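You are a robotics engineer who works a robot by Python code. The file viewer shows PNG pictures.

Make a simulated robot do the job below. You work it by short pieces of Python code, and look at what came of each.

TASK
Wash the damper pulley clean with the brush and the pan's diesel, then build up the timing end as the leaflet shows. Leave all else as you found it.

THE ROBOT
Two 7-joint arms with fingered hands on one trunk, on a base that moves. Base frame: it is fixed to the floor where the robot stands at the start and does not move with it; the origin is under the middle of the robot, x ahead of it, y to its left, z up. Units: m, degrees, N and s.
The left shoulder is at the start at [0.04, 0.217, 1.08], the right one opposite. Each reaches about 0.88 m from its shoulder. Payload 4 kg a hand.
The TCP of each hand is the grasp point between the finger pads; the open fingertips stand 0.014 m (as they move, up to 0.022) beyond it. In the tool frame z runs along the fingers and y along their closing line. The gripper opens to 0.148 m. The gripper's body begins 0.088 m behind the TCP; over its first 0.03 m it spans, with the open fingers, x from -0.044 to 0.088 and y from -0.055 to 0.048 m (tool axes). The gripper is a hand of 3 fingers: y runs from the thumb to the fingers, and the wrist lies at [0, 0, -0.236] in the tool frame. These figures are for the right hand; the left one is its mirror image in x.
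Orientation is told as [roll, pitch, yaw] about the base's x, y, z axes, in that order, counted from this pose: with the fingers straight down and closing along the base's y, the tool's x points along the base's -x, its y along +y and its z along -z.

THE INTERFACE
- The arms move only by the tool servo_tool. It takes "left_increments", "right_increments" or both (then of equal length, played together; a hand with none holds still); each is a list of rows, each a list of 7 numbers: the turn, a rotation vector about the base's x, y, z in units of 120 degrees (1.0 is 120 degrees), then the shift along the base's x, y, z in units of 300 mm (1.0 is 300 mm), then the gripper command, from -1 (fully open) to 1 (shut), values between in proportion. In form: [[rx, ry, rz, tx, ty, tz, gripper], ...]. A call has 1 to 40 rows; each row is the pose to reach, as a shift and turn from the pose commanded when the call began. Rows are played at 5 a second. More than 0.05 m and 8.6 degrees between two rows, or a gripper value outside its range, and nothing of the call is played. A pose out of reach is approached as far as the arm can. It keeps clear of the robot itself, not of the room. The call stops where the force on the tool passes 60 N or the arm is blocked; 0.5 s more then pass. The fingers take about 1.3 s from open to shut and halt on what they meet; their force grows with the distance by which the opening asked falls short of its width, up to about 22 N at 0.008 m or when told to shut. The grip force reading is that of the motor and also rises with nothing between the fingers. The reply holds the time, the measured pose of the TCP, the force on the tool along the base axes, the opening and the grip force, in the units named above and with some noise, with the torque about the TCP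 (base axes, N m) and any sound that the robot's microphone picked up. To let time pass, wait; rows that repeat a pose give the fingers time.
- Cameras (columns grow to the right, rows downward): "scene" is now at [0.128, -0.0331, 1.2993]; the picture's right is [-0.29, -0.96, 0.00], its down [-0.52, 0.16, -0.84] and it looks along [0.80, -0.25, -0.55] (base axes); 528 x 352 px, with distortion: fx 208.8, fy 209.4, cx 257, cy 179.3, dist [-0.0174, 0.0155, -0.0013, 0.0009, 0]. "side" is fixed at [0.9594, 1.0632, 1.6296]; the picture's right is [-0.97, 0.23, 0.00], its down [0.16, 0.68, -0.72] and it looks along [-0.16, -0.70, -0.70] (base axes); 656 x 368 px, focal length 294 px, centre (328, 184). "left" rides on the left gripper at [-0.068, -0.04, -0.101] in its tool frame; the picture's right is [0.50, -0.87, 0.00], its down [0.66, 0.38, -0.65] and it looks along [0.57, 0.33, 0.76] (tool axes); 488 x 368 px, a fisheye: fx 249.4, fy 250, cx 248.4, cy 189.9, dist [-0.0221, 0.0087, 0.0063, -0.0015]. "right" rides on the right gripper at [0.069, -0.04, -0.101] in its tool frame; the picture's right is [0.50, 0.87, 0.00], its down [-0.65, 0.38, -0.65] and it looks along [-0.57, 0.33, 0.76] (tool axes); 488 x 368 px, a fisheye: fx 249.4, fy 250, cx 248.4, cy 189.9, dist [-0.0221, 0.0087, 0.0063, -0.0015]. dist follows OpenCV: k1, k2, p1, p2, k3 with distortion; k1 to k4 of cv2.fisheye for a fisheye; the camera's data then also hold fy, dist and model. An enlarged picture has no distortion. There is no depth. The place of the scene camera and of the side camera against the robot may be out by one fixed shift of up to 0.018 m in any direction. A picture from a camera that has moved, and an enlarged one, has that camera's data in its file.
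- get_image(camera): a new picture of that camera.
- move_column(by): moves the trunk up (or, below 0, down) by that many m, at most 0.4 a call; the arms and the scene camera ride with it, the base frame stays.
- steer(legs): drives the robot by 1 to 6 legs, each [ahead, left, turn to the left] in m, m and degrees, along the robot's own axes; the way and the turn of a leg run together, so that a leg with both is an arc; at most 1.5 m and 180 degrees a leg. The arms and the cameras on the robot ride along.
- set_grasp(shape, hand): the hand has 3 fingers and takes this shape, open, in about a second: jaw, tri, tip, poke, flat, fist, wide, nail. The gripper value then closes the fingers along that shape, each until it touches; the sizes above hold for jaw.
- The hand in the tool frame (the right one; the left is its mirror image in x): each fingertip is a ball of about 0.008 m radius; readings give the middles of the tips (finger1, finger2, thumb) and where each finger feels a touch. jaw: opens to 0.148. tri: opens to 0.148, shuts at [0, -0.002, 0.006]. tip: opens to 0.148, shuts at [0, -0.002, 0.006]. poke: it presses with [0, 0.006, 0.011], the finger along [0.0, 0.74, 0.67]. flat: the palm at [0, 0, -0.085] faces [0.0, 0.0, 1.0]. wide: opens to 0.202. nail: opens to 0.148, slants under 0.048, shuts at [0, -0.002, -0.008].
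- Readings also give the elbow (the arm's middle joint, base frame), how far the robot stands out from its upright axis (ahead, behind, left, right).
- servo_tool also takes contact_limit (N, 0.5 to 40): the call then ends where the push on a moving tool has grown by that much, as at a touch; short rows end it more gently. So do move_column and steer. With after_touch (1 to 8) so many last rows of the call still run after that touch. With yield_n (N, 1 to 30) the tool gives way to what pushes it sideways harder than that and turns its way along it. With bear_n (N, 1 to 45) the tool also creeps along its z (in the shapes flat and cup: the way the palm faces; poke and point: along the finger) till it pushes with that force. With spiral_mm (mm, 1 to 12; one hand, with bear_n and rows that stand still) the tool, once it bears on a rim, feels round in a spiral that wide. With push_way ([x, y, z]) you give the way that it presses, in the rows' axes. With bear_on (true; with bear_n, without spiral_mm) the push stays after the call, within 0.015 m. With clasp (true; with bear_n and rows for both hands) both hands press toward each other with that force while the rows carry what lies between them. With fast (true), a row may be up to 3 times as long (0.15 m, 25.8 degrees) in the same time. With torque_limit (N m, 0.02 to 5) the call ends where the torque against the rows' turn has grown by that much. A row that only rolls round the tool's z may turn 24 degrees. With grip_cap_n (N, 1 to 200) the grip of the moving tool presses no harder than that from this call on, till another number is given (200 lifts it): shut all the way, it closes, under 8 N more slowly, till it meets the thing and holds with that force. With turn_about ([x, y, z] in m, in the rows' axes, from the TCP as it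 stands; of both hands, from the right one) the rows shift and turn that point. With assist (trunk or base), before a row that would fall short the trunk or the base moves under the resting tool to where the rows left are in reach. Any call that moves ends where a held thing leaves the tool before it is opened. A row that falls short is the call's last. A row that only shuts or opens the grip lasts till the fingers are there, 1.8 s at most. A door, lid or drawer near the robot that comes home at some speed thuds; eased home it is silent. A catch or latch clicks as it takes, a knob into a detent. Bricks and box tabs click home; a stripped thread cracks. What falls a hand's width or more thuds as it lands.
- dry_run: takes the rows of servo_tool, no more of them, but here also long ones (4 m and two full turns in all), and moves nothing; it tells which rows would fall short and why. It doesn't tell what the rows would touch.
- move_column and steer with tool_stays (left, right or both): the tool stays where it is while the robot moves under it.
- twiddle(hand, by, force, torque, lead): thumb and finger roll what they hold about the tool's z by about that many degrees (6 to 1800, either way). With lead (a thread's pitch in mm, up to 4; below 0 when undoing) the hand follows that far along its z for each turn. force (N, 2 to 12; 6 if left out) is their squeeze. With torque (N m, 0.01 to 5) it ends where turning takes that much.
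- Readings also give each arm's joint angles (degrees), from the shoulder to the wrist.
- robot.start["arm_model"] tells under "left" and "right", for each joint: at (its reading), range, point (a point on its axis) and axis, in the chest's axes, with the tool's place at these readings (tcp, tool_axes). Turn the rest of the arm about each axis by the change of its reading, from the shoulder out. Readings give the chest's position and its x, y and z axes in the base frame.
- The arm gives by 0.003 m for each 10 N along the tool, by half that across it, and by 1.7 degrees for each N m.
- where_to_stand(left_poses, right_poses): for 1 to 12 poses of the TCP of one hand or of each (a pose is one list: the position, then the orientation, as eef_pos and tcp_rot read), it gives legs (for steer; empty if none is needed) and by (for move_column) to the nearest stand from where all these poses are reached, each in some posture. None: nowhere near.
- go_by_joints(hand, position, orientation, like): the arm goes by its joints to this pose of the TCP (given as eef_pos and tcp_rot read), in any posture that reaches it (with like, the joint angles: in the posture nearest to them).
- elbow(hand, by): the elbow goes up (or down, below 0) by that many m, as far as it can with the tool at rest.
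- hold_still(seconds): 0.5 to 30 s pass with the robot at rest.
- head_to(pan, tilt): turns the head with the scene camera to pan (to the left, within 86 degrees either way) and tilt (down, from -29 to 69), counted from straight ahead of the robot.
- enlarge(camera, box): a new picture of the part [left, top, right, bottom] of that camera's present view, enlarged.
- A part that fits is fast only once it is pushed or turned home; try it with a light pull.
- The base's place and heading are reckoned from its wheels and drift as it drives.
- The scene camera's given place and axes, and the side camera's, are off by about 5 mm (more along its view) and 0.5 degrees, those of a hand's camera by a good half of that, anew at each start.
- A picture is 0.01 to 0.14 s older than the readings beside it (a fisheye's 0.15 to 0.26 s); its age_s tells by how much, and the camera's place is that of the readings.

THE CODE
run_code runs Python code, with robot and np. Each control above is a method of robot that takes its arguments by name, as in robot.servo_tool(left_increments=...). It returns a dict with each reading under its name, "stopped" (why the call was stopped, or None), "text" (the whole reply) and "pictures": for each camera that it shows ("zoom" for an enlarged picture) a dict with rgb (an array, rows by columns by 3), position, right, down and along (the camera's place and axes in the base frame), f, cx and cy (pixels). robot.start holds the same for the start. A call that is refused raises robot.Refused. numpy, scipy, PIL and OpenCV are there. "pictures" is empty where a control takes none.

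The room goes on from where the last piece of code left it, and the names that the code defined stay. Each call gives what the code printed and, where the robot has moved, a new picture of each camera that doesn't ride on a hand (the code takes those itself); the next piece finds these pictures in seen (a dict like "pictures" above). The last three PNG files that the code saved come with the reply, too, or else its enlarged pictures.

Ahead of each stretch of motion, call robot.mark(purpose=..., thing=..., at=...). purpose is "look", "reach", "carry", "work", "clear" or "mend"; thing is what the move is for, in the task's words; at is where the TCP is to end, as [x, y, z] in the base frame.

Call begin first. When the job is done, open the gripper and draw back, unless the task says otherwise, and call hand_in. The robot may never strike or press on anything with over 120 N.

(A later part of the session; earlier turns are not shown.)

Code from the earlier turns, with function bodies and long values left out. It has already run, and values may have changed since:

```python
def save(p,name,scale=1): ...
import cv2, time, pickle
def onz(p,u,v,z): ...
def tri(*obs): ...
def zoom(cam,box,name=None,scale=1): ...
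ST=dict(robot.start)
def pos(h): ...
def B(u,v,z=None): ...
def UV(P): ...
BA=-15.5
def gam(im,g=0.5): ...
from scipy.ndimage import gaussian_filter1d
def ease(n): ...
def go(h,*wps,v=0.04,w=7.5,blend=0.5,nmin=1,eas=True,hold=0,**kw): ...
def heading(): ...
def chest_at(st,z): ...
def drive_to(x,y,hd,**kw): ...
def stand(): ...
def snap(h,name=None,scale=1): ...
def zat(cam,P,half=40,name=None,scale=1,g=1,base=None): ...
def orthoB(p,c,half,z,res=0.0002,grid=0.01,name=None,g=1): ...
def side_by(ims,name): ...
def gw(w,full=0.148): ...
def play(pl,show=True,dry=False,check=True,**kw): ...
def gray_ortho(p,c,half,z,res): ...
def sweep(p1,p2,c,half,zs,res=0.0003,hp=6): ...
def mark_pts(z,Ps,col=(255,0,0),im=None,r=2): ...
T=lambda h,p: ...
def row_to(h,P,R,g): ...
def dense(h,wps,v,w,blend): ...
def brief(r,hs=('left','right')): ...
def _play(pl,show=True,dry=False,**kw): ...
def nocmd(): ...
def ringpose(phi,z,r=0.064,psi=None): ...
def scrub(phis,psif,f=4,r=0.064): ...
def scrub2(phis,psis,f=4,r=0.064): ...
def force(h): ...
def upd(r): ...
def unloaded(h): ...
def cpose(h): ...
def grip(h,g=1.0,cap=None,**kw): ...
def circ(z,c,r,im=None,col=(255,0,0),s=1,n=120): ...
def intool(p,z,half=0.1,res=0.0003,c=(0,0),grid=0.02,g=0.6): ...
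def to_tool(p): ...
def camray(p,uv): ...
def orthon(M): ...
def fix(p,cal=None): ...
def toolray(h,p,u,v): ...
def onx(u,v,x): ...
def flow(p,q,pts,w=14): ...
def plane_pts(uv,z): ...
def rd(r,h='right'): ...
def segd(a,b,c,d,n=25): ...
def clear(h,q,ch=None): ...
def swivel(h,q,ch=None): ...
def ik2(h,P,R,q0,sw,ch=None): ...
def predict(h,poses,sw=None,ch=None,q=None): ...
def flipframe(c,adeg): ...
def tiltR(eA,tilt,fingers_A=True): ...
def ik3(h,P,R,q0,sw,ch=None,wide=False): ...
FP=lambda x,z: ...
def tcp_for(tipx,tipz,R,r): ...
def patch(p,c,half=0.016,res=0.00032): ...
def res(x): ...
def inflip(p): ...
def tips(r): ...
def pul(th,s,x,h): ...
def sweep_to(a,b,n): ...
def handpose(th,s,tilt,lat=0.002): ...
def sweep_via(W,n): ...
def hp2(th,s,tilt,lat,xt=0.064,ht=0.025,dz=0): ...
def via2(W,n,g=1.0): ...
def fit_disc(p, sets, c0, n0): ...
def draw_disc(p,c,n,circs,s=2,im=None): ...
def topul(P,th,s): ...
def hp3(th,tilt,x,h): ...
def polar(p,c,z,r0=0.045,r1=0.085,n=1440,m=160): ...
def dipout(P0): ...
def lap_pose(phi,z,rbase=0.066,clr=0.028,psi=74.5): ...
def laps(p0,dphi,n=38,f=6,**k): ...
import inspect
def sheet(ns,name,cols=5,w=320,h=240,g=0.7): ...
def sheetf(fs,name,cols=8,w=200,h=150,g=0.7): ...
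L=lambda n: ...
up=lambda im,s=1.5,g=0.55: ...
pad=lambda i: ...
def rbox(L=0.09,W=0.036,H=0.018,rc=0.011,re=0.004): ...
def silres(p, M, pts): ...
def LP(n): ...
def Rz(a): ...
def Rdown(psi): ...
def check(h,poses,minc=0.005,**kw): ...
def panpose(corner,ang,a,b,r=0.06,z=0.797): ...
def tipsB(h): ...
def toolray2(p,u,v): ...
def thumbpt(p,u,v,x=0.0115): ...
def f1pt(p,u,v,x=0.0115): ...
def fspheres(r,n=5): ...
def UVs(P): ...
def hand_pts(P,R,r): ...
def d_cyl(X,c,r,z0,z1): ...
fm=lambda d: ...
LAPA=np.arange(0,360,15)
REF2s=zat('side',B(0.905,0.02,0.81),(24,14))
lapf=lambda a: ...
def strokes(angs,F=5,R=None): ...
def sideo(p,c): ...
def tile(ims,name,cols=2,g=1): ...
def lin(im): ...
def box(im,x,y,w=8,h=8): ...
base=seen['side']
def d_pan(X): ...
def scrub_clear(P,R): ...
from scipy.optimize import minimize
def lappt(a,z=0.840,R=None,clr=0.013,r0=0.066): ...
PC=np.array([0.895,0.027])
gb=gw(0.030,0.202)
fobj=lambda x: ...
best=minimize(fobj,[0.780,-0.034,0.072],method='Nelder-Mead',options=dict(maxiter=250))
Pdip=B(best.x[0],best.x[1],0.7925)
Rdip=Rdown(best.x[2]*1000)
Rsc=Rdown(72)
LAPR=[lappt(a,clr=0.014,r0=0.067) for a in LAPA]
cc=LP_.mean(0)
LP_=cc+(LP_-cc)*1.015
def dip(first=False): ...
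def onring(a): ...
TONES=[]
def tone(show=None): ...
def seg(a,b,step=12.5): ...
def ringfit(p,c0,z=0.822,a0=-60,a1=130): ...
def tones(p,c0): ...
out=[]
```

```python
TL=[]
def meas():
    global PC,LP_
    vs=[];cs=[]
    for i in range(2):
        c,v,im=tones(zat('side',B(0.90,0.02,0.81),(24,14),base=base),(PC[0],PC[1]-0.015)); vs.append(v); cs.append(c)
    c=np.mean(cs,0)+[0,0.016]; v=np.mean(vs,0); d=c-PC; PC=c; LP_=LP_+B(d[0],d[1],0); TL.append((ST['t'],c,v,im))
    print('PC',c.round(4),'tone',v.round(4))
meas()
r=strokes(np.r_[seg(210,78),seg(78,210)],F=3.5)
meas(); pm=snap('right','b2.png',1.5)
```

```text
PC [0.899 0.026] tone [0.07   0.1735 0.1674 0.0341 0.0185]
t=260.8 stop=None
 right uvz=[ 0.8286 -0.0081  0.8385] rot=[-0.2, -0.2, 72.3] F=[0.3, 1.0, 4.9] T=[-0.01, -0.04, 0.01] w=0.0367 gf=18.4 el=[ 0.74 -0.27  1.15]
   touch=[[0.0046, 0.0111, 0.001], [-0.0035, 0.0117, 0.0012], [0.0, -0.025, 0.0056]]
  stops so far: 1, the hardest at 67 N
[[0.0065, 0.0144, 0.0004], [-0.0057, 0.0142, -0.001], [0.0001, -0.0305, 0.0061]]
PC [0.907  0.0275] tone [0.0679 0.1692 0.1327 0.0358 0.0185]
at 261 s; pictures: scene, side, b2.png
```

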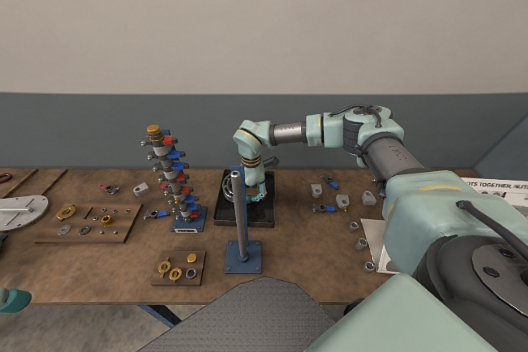

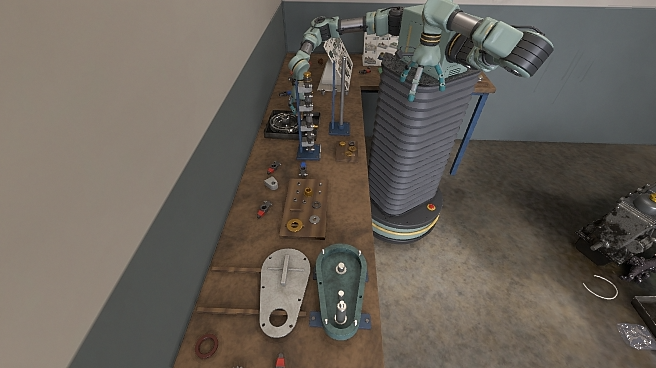

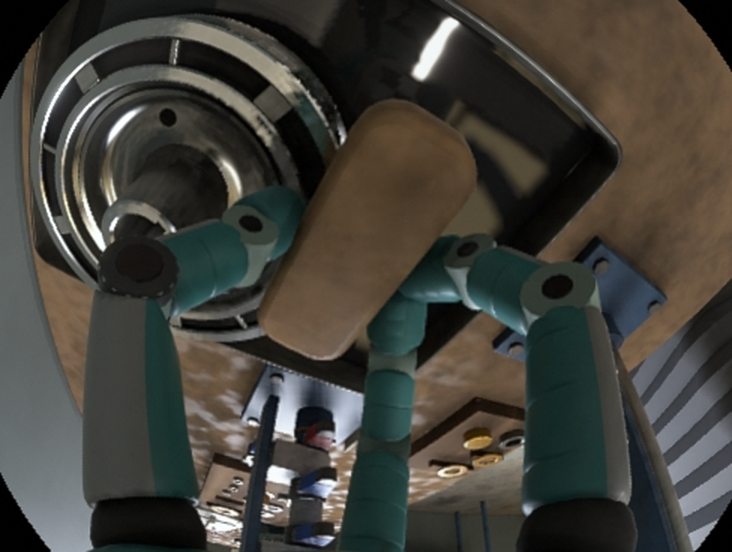

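```python
r=dip()
meas()
r=onring(210)
if abs(pos('right')[2]-0.841)<0.003:
    r=strokes(np.r_[seg(210,335),seg(335,210)],F=3.5)
meas(); pm=snap('right','b2.png',1.5)
```

```text
t=262.6 stop=None
 right uvz=[ 0.7769 -0.0334  0.7936] rot=[0.6, 0.5, 72.2] F=[0.25, 0.2, -1.03] T=[-0.05, 0.0, -0.01] w=0.0367 gf=19.0 el=[ 0.73 -0.29  1.13]
   touch=[[0.0047, 0.0114, 0.0012], [-0.0037, 0.0104, 0.0011], [0.0001, -0.0261, 0.0065]]
  stops so far: 1, the hardest at 67 N
PC [0.907 0.027] tone [0.0665 0.1633 0.1308 0.0349 0.018 ]
t=264.6 stop=None
 right uvz=[ 0.8388 -0.0056  0.8425] rot=[0.7, 0.5, 72.2] F=[0.3, 0.4, -0.4] T=[-0.02, -0.03, 0.0] w=0.0367 gf=18.8 el=[ 0.74 -0.26  1.15]
   touch=[[0.0048, 0.011, 0.001], [-0.004, 0.0107, 0.001], [0.0008, -0.0259, 0.0069]]
  stops so far: 1, the hardest at 67 N
t=269.2 stop=None
 right uvz=[ 0.8395 -0.0084  0.8374] rot=[0.2, 0.3, 71.7] F=[0.9, -2.1, 4.0] T=[-0.05, -0.11, -0.03] w=0.0364 gf=17.7 el=[ 0.74 -0.26  1.15]
   touch=[[0.0079, 0.0107, 0.0015], [-0.0015, 0.0114, -0.0009], [0.0008, -0.0255, 0.0047]]
  stops so far: 1, the hardest at 67 N
[[0.0097, 0.0148, 0.0013], [-0.0026, 0.0159, -0.0021], [0.0001, -0.0305, 0.0061]]
PC [0.927 0.03 ] tone [0.0686 0.1554 0.0828 0.0366 0.02  ]
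at 269 s; pictures: scene, side, b2.png
```

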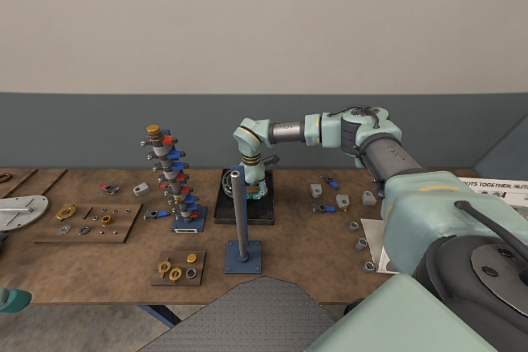

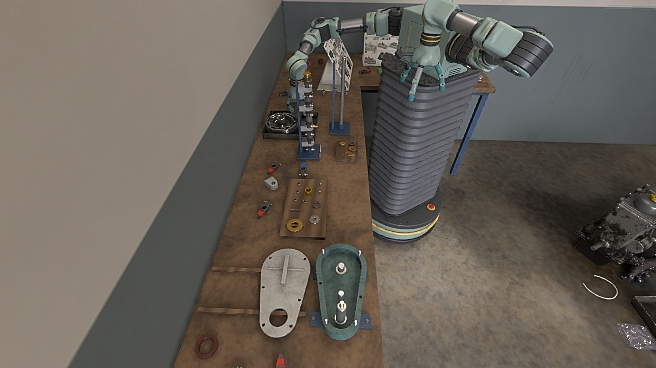

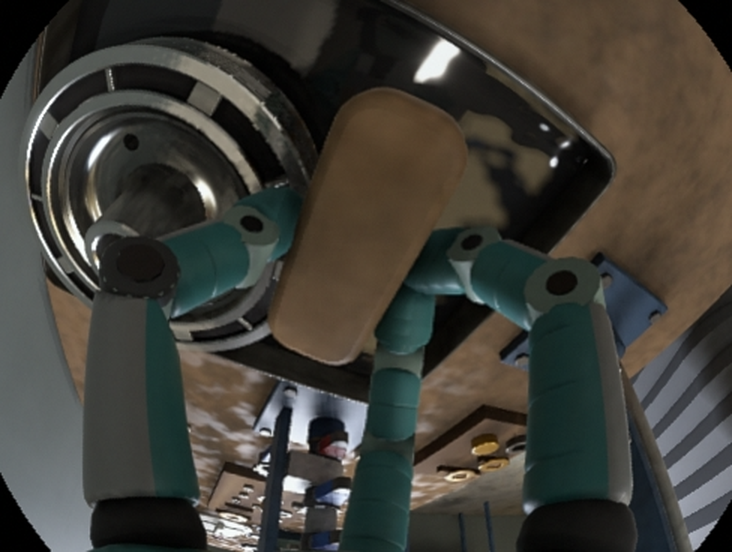

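```python
nocmd(); P0,R0_=cpose('right')
Rk=Rdown(10.5); Pk=B(0.657,-0.213,0.7925)-Rk@np.array([0,-0.008,0])
W=[(P0+[0,0,0.02],R0_),(B(0.74,-0.14,0.86),Rdown(40)),(Pk+[0,0,0.03],Rk),(Pk+[0,0,0.003],Rk)]
assert check('right',W)
robot.mark(purpose='carry',thing='brush',at=list(Pk))
r=go('right',*[(p,R,gb) for p,R in W],v=0.035)
r=go('right',(Pk+[0,0,-0.008],Rk,gb),v=0.004,contact_limit=1.5,eas=False)
robot.mark(purpose='clear',thing='brush',at=list(Pk+[0,0,0.06]))
P0,R0_=cpose('right')
r=play({'right':[(P0,R0_,gw(w,0.202)) for w in (0.045,0.06)]},check=False,show=False)
r=go('right',(P0+[0,0,0.02],R0_,gw(0.07,0.202)),(P0+B(0.03,0.02,0.08),R0_,gw(0.07,0.202)),v=0.035)
zb_=zat('scene',B(0.66,-0.21,0.79),(24,16)); z2=zat('scene',B(0.86,0.0,0.80),45)
side_by([orthoB(zb_,(0.66,-0.21),0.08,0.803,res=0.0004,grid=0.02,g=0.7),orthoB(LP('057'),(0.66,-0.21),0.08,0.803,res=0.0004,grid=0.02,g=0.7),orthoB(z2,(0.87,0.015),0.16,0.805,res=0.0005,grid=0.02,g=0.6)],'b1.png')
```

```text
[ 0.839 -0.008  0.856] q [  80.   46.  -96.   86. -123.   92.   50.] err 0.000 (np.float64(0.093), 'wrist-strip')
[ 0.74 -0.14  0.86] q [  70.   70.  -89.  120. -133.   94.   91.] err 0.000 (np.float64(0.042), 'elbow-leafL')
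[ 0.653 -0.206  0.822] q [  14.   77.  -42.  135. -148.   97.  121.] err 0.000 (np.float64(0.034), 'elbow-leafL')
[ 0.653 -0.206  0.796] q [  11.   75.  -42.  132. -151.   95.  121.] err 0.000 (np.float64(0.027), 'elbow-leafL')
t=272.2 stop=None
 right uvz=[ 0.6525 -0.2078  0.7962] rot=[0.1, -0.1, 10.6] F=[0.1, 0.3, -0.3] T=[0.01, -0.02, -0.05] w=0.0364 gf=16.8 el=[ 0.64 -0.46  1.15]
   touch=[[0.0079, 0.01, 0.0019], [-0.0006, 0.0125, -0.0003], [0.0009, -0.0251, 0.005]]
  stops so far: 1, the hardest at 67 N
t=273.6 stop=stopped in row 3 (right hand): the force on the tool changed by as much as was asked; the commanded pose now lies on the row's line, as far along as the tool got
 right uvz=[ 0.6543 -0.2041  0.7871] rot=[0.1, -0.1, 10.7] F=[0.0, 1.4, 1.0] T=[-0.02, 0.0, 0.0] w=0.0366 gf=17.5 el=[ 0.64 -0.46  1.15]
   touch=[[0.0078, 0.0104, 0.0022], [-0.0014, 0.0127, -0.0013], [0.0007, -0.0256, 0.005]]
  stops so far: 1, the hardest at 67 N | stopped in row 3 (right hand): the force on the tool changed by as much as was asked; the commanded pose now lies on the row's line, as far along as the tool got
t=276.7 stop=None
 right uvz=[ 0.6834 -0.1857  0.867 ] rot=[0.1, 0.0, 10.6] F=[-0.1, 0.6, 1.1] T=[-0.02, -0.04, -0.02] w=0.0698 gf=0.1 el=[ 0.65 -0.46  1.17]
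  stops so far: 1, the hardest at 67 N
at 277 s; pictures: scene, side, b1.png
```

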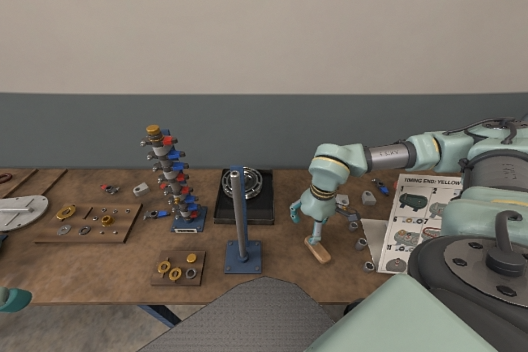

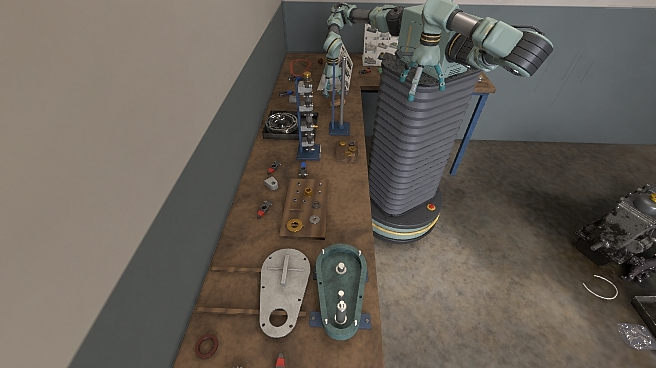

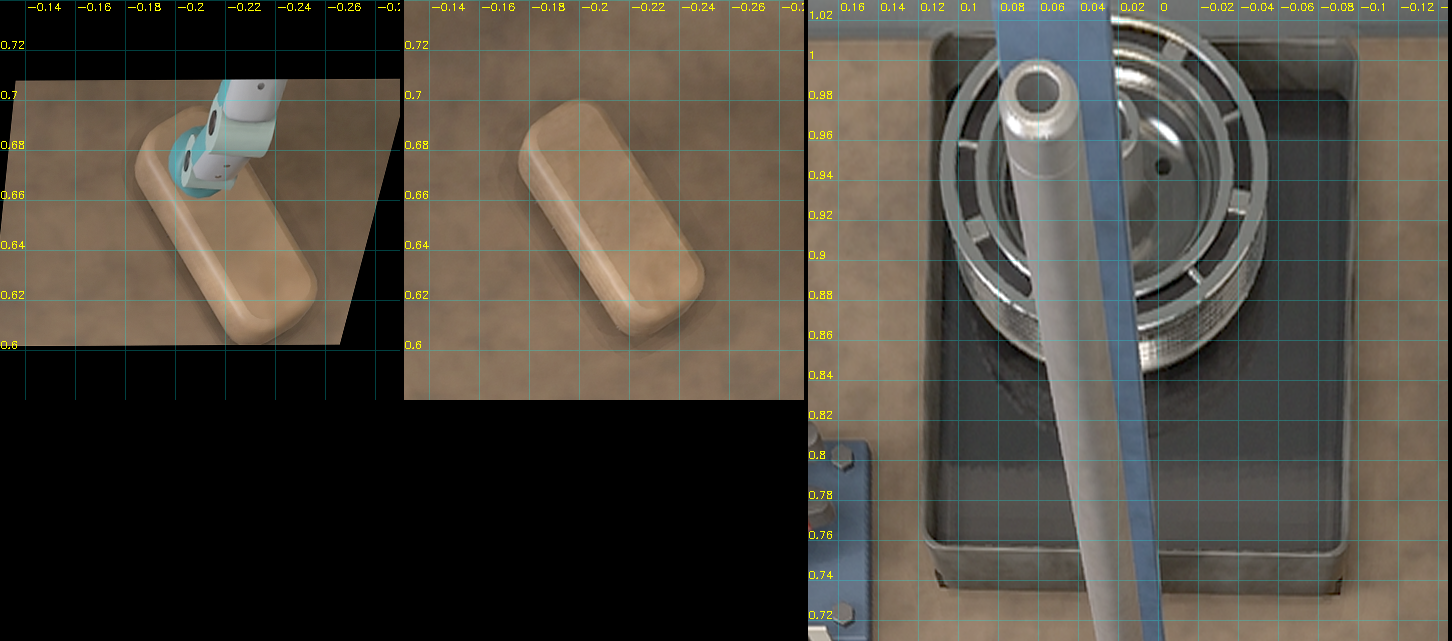

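```python
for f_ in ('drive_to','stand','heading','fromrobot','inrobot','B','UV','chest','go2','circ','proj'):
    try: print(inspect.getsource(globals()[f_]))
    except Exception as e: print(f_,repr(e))
print({k:v for k,v in ST.items() if not k.startswith(('right','text'))})
sd=snap('side'); orthoB(sd,(0.75,0.7),(0.3,0.5),0.785,res=0.001,grid=0.05,name='b1.png',g=0.8)
```

```text
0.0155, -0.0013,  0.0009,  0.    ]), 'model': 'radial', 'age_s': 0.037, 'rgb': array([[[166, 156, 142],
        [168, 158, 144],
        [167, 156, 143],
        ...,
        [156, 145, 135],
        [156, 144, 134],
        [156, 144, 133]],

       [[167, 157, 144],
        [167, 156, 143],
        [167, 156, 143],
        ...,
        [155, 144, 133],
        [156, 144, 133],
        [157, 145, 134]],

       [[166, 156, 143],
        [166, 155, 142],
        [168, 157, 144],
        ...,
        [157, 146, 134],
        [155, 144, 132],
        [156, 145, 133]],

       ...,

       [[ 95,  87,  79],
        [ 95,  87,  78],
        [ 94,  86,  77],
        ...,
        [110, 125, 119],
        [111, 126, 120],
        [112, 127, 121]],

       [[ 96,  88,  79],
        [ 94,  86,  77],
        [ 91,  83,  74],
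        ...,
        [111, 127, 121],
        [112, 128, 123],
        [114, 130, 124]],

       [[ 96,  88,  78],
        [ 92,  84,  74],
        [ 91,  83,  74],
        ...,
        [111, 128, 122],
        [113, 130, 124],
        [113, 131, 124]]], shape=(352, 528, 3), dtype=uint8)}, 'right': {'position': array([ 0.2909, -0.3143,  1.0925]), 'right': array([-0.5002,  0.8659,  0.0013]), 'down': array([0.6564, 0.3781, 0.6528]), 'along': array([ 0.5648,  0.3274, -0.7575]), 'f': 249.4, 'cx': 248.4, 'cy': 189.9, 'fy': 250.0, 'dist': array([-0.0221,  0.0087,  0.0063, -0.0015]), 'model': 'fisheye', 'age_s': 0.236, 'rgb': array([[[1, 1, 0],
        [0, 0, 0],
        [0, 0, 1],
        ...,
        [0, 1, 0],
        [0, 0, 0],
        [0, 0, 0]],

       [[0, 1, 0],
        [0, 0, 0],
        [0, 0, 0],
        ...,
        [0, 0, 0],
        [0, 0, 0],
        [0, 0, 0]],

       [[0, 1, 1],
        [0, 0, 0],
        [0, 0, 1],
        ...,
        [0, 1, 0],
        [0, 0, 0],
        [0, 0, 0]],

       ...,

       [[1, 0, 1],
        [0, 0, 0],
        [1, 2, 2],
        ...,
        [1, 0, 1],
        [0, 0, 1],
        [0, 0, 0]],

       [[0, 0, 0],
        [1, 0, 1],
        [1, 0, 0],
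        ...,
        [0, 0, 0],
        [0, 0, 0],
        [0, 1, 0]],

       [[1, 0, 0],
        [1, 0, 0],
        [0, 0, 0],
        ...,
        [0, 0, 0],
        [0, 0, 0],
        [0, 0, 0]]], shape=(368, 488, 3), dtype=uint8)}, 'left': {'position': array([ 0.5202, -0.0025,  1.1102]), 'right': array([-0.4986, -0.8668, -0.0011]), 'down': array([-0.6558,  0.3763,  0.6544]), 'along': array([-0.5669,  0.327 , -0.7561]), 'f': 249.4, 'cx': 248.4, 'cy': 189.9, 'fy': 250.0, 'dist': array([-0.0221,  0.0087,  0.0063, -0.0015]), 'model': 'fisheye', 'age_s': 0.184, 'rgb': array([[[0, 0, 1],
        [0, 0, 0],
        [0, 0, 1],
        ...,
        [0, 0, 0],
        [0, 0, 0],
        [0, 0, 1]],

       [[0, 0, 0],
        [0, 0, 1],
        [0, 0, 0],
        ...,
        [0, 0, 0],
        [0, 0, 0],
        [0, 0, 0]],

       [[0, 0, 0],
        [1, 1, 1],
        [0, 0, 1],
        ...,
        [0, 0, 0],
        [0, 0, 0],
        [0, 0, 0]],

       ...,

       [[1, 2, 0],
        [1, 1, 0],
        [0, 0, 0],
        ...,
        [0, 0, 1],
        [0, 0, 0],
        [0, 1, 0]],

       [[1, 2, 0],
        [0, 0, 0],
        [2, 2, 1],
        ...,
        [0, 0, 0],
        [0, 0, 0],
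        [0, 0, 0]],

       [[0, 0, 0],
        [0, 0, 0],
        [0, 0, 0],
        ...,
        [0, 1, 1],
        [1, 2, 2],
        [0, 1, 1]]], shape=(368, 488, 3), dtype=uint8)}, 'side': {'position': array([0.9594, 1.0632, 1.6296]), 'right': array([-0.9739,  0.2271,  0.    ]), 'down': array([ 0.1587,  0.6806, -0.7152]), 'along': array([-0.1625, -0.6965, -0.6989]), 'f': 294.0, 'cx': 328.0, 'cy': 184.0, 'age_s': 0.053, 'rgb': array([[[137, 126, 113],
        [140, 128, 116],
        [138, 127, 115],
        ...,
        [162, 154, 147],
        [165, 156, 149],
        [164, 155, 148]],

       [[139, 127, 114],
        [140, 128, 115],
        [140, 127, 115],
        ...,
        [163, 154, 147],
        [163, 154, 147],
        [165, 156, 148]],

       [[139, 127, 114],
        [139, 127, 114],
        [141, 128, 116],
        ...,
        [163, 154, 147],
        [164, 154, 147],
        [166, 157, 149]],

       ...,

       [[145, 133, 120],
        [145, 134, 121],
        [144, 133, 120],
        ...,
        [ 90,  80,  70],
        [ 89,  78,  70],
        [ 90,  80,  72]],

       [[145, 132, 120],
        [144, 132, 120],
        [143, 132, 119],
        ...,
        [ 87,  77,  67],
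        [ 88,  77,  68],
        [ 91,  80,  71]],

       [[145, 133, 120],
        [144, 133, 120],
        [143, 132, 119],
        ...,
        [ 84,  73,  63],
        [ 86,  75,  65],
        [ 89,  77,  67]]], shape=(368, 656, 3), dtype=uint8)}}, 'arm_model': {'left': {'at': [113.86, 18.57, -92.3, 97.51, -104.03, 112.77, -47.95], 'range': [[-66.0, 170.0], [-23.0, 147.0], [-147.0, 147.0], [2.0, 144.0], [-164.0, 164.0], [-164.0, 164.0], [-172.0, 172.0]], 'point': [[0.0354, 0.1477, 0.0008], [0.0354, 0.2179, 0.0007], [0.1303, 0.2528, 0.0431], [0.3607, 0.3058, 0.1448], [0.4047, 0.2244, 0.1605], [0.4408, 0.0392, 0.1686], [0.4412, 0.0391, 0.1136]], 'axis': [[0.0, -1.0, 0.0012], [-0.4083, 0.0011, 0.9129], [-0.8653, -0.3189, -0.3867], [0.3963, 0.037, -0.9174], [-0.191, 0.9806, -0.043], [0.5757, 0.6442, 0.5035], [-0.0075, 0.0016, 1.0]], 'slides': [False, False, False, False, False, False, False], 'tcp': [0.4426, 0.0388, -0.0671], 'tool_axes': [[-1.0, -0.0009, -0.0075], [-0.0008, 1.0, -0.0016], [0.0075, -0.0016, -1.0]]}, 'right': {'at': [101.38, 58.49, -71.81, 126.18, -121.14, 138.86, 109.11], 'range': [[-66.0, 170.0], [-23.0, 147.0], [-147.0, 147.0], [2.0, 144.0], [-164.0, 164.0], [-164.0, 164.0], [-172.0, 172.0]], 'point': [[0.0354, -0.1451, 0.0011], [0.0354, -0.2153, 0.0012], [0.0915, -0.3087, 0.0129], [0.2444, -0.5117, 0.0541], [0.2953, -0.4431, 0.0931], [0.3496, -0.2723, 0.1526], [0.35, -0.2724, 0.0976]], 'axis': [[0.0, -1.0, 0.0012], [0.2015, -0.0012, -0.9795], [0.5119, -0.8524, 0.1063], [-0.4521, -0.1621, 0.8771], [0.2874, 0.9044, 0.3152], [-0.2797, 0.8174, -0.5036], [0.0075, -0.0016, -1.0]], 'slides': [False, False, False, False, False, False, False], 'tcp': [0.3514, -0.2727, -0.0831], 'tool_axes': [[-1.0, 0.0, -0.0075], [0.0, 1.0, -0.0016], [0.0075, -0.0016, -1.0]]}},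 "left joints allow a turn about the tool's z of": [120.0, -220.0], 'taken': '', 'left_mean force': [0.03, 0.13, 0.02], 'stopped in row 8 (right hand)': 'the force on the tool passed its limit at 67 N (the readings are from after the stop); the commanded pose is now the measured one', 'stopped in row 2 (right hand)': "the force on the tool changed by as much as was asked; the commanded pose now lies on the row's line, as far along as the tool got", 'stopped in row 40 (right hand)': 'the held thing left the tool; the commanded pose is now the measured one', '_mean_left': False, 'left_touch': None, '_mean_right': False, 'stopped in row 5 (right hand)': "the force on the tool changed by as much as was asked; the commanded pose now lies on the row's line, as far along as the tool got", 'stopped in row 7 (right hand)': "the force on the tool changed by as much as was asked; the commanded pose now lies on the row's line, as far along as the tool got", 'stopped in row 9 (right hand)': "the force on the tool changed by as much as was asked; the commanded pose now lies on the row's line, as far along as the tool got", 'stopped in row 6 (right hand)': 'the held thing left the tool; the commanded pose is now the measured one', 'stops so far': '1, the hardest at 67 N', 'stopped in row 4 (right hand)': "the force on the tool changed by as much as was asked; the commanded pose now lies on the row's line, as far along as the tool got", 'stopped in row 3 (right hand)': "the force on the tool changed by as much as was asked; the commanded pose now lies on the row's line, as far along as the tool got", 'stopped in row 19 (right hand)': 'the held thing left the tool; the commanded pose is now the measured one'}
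at 277 s; pictures: b1.png
```

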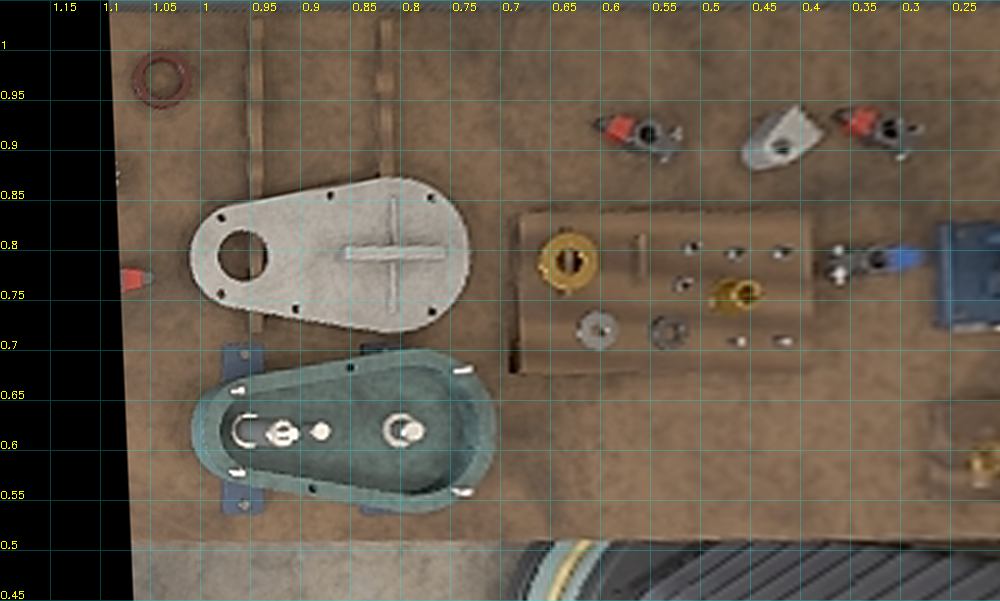

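```python
def drive(*poses,**kw):
    st=list(ST['robot x, y, heading']); legs=[]
    for u,v,hd in poses:
        x,y=B(u,v,0)[:2]; hd=hd+BA; th=np.radians((hd-st[2]+180)%360-180)
        c,s=np.cos(np.radians(st[2])),np.sin(np.radians(st[2])); d=np.array([c*(x-st[0])+s*(y-st[1]),-s*(x-st[0])+c*(y-st[1])])
        if abs(th)>1e-3:
            V=np.array([[np.sin(th),-(1-np.cos(th))],[1-np.cos(th),np.sin(th)]])/th; d=np.linalg.solve(V,d)
        legs.append([float(d[0]),float(d[1]),float(np.degrees(th))]); st=[x,y,hd]
    r=upd(robot.steer(legs=legs,**kw)); nocmd(); brief(r); stand(); return r
robot.mark(purpose='reach',thing='timing end',at=list(B(0.53,0.415,0.867)))
r=drive((0.16,0.2,0),(0.222,0.78,0))
r=upd(robot.head_to(pan=12,tilt=52))
sc=snap('scene','b1.png',2)
pl=snap('left','b2.png',1.5)
```

```text
t=281.8 stop=None
 left uvz=[0.5399 0.9982 1.1411] rot=[0.0, -0.2, -16.2] F=[-0.2, 0.0, 0.5] T=[0.03, 0.02, 0.02] w=0.1478 gf=0.2 el=[0.48 1.27 1.33]
 right uvz=[0.5279 0.4138 0.8664] rot=[0.2, 0.0, -23.3] F=[0.3, -0.6, 0.5] T=[0.01, -0.01, 0.0] w=0.0698 gf=0.0 el=[0.35 0.21 1.17]
  stops so far: 1, the hardest at 67 N
stand uv [0.2266 0.7875] hd -0.8 chest z 1.2086
at 283 s; pictures: scene, side, b1.png, b2.png
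```

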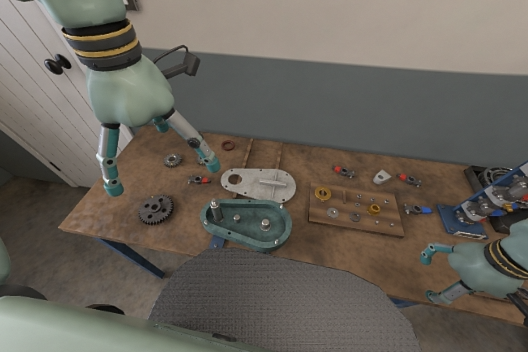

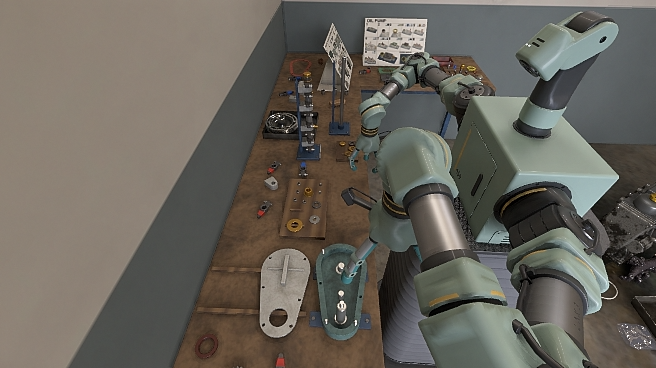

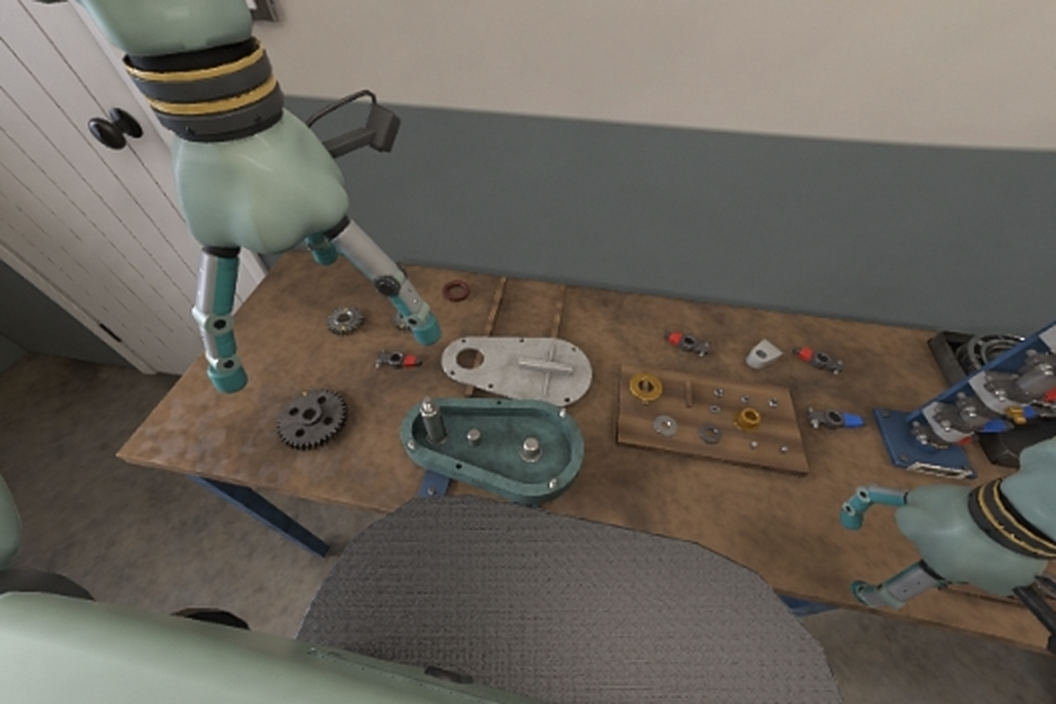

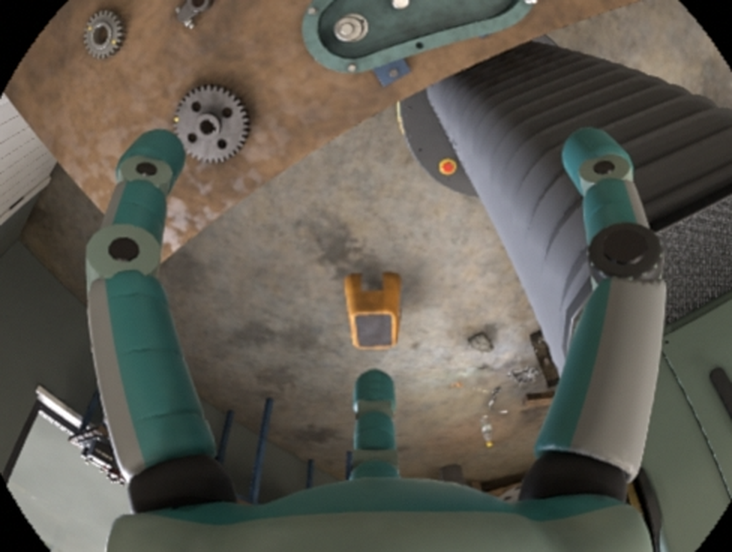

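```python
zcS=zoom('scene',[196,190,296,257],'b1.png',2.5)
zcD=zoom('side',[298,238,418,345]); save(gam(zcD['rgb'],0.8),'b2.png',2.5)
zbS=zoom('scene',[305,175,405,242],'b3.png',2.5)
```

```text
at 283 s; pictures: b1.png, b2.png, b3.png
```

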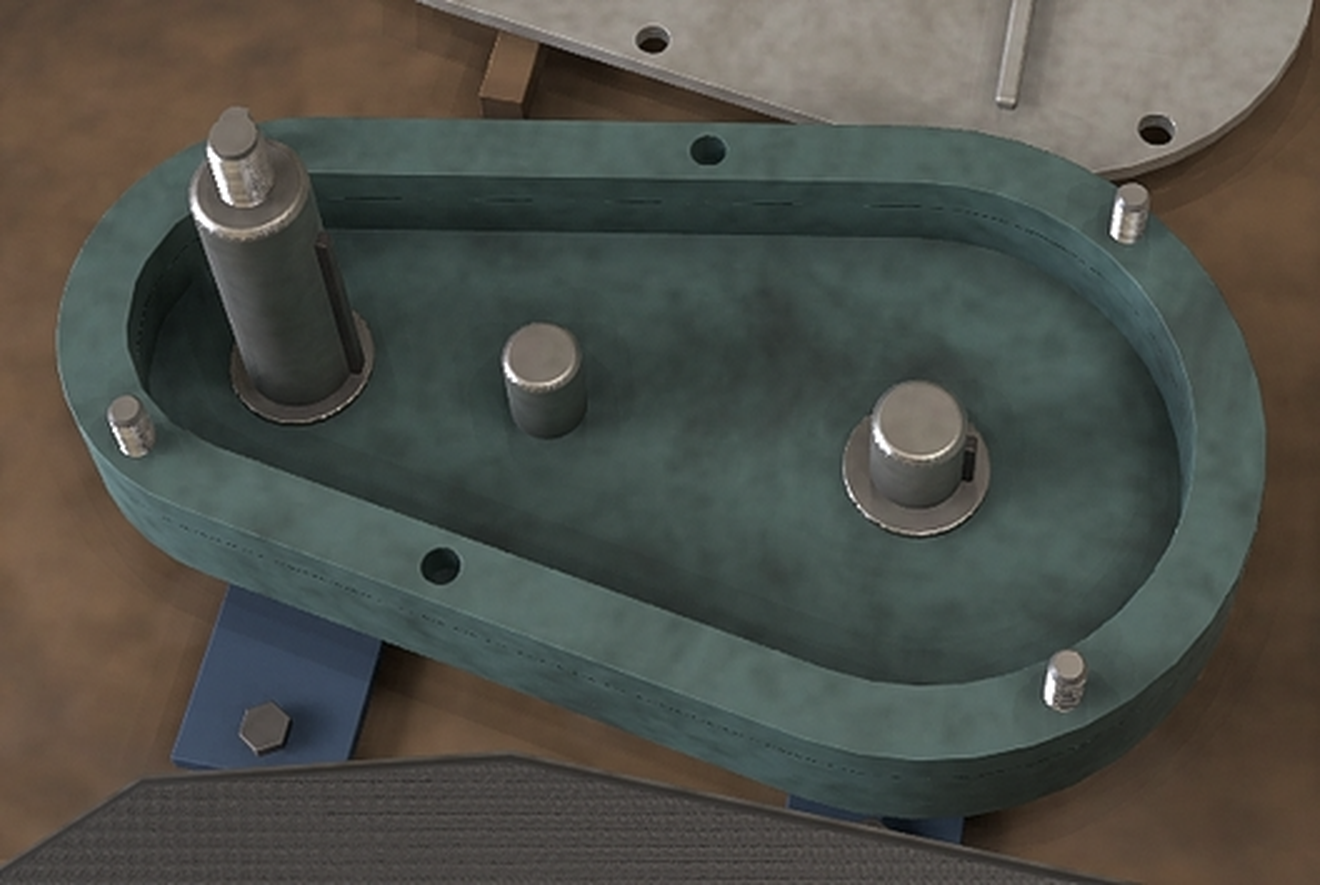

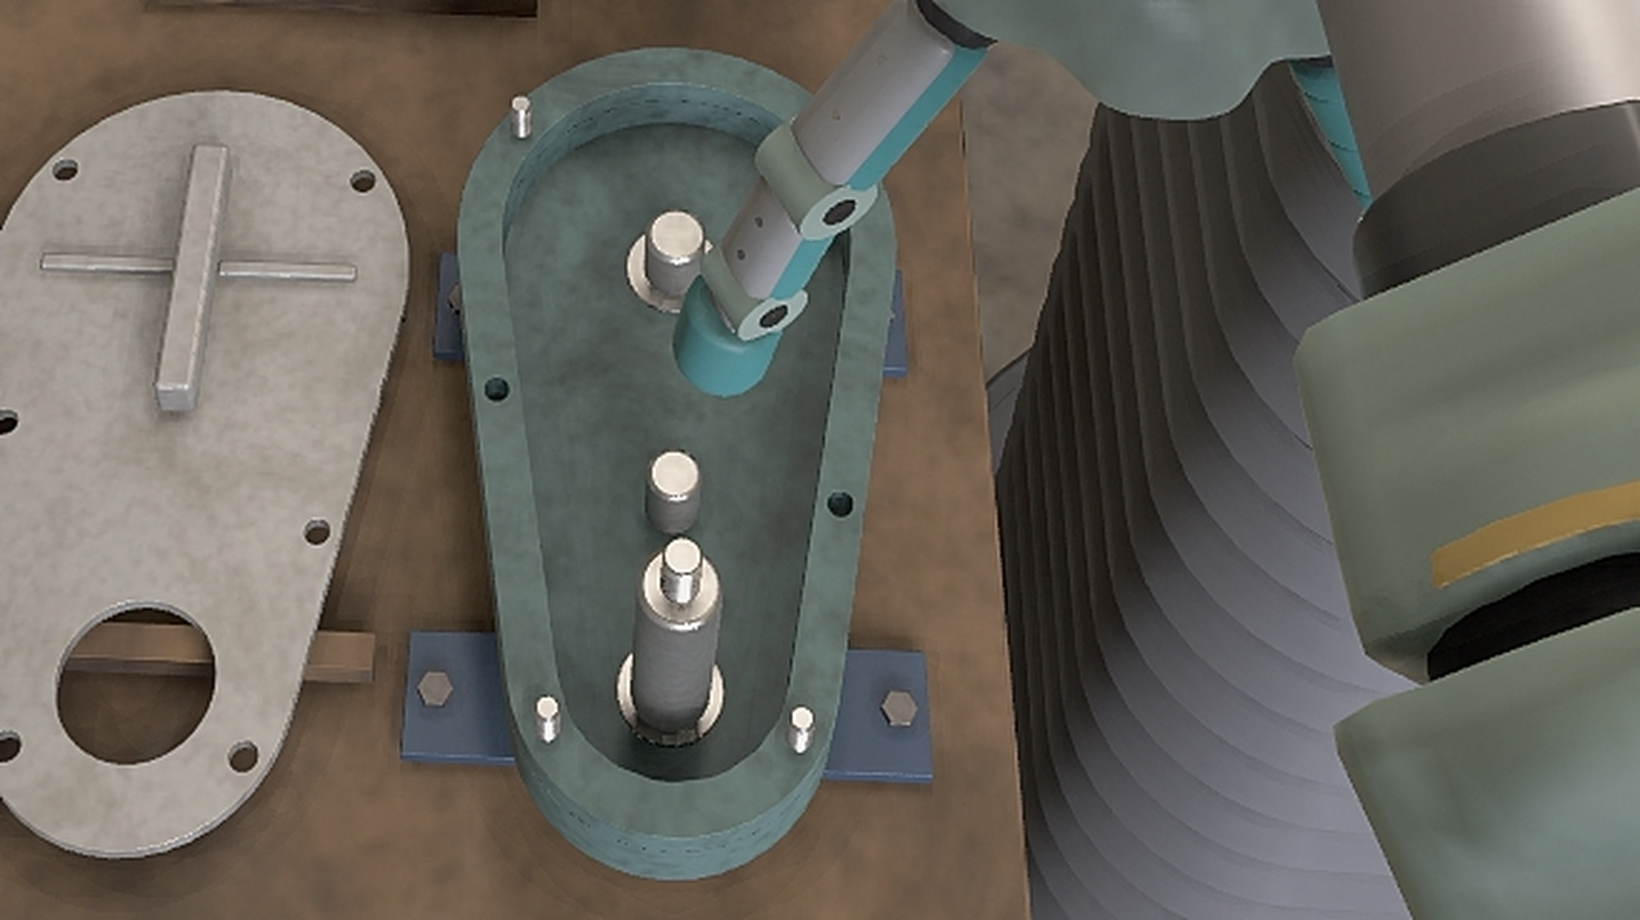

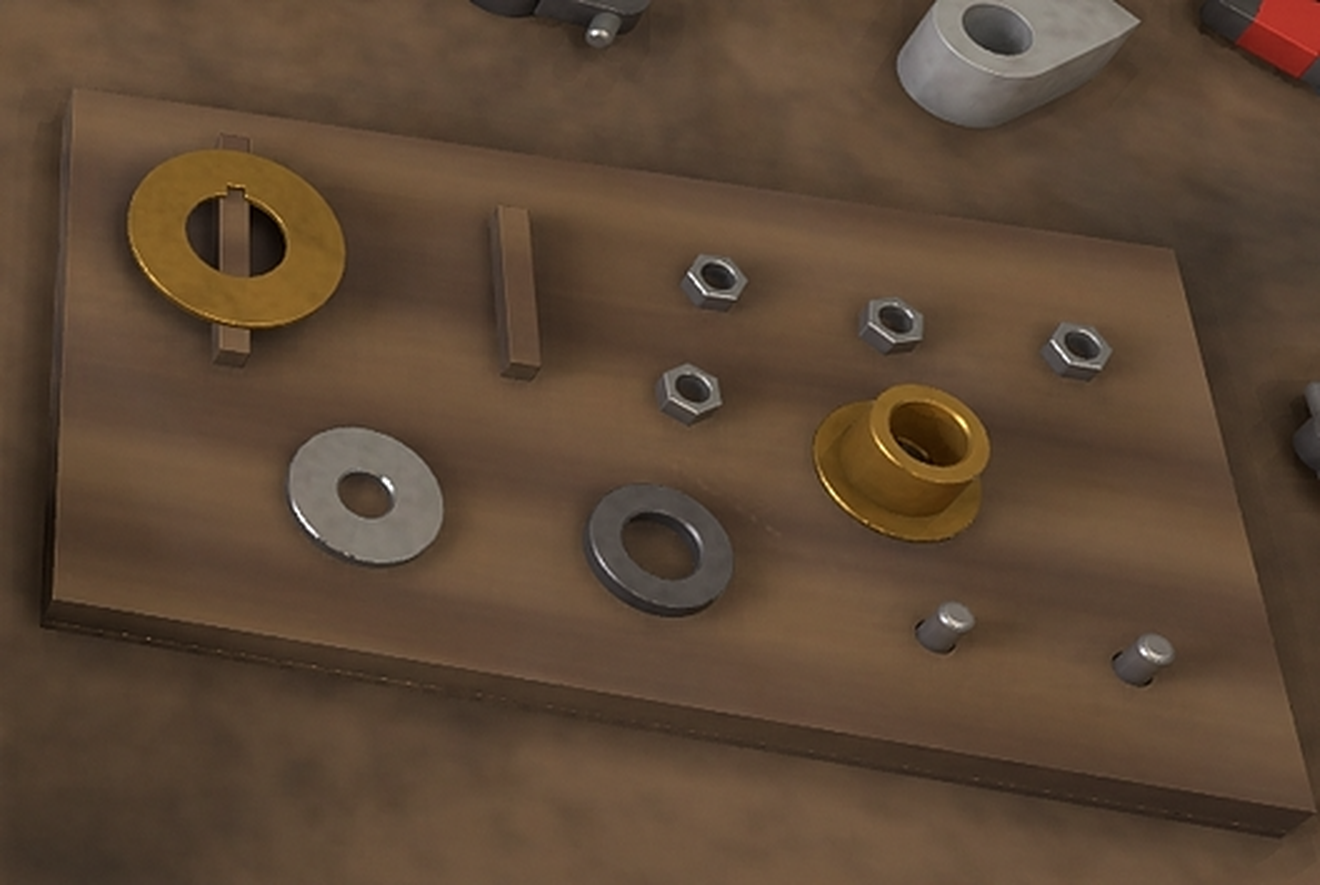

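```python
px=lambda p,s:((p[0]+0.5)/s-0.5,(p[1]+0.5)/s-0.5)
CS={'dowB':(708,150),'dowF':(441,566),'stFL':(126,409),'stBR':(1133,196),'crankstud':(233,137),'cranktop':(249,188),'idler':(542,355),'cam':(918,420),'crankcol':(302,362),'camcol':(917,470),'bolt':(265,723)}
CD={'dowB':(497,389),'dowF':(841,504),'stFL':(802,716),'stBR':(521,103),'crankstud':(683,555),'cranktop':(681,590),'idler':(674,474),'cam':(677,235),'crankcol':(670,688),'camcol':(673,267),'bolt':(899,708)}
for k in CS:
    P,e=tri((zcS,*px(CS[k],2.5)),(zcD,*px(CD[k],2.5))); print(k,UV(P).round(4),e)
g1=zoom('scene',[130,190,184,226]); g2=zoom('scene',[155,140,215,180]); g3=zoom('left',[105,45,181,115]); g4=zoom('left',[40,0,100,50])
tile([up(g['rgb'],1.5,0.7) for g in (g1,g2,g3,g4)],'b1.png',2)
```

```text
dowB [0.6745 0.8853 0.8428] [0.0057, 0.0057]
dowF [0.5621 0.919  0.8427] [0.0054, 0.0054]
stFL [0.5772 0.9913 0.8588] [0.0057, 0.0057]
stBR [0.6719 0.7854 0.8581] [0.0057, 0.0057]
crankstud [0.6147 0.97   0.9159] [0.0055, 0.0055]
cranktop [0.6149 0.9706 0.8945] [0.005, 0.005]
idler [0.6156 0.9107 0.841 ] [0.0055, 0.0055]
cam [0.6157 0.825  0.8415] [0.0054, 0.0054]
crankcol [0.6148 0.9696 0.8182] [0.0062, 0.0062]
camcol [0.6158 0.8241 0.8174] [0.0061, 0.0061]
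bolt [0.5404 0.9601 0.7872] [0.0055, 0.0055]
at 283 s; pictures: b1.png
```

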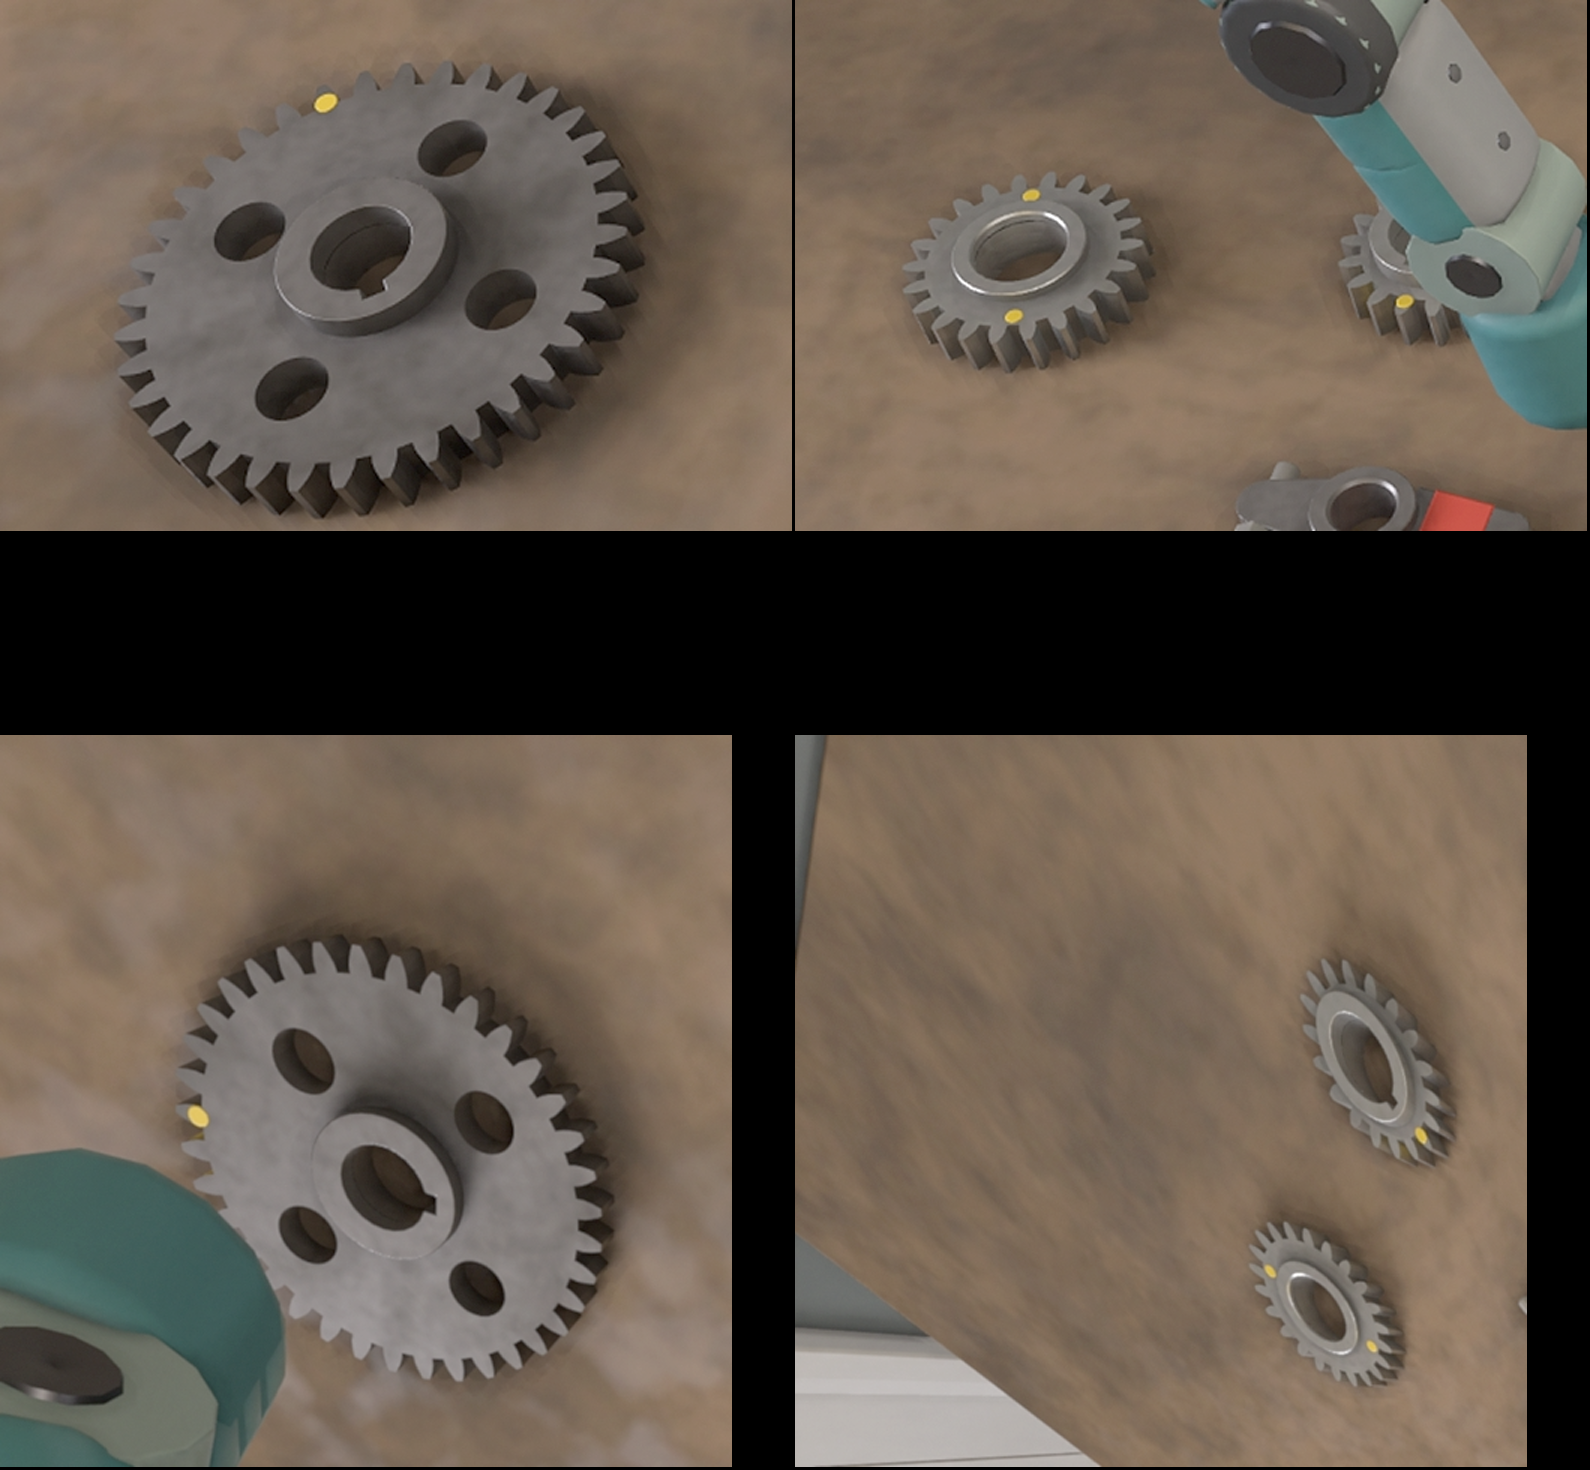

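```python
zbD=zoom('side',[270,170,340,245]); save(gam(zbD['rgb'],0.7),'b1.png',2)
print(zbD['rgb'].shape)
for nm,p,q,z in (('cam',g1,(362,248),0.762+0.022),('idler',g2,(1018-795,250),0.762+0.018)):
    print(nm,UV(onz(p,*px(q,1.5),z+0.015)).round(4))
for nm,p,q,z in (('camL',g3,(385,1187-735),0.784),('idlerL',g4,(1320-795,1312-735),0.78),('crankL',g4,(1362-795,1057-735),0.784)):
    print(nm,UV(onz(p,*px(q,1.5),z)).round(4))
BS={'d1':(956,616),'d2':(1156,648),'bush':(930,430),'dw':(660,546),'bw':(366,492),'sl':(237,235),'n1':(716,274),'n2':(894,318),'n3':(1080,343),'n4':(690,385)}
for k,q in BS.items(): print(k,UV(onz(zbS,*px(q,2.5),0.80)).round(4))
```

```text
(368, 656, 3)
cam [0.6142 1.1979 0.799 ]
idler [0.83   1.2398 0.795 ]
camL [0.6148 1.2094 0.784 ]
idlerL [0.8327 1.2536 0.78  ]
crankL [0.8629 1.1301 0.784 ]
d1 [0.6988 0.4872 0.8   ]
d2 [0.6992 0.4423 0.8   ]
bush [0.7506 0.4857 0.8   ]
dw [0.7045 0.5544 0.8   ]
bw [0.7059 0.6236 0.8   ]
sl [0.777  0.6548 0.8   ]
n1 [0.7884 0.5331 0.8   ]
n2 [0.7832 0.4899 0.8   ]
n3 [0.7845 0.4446 0.8   ]
n4 [0.7526 0.543  0.8   ]
at 283 s; pictures: b1.png
```

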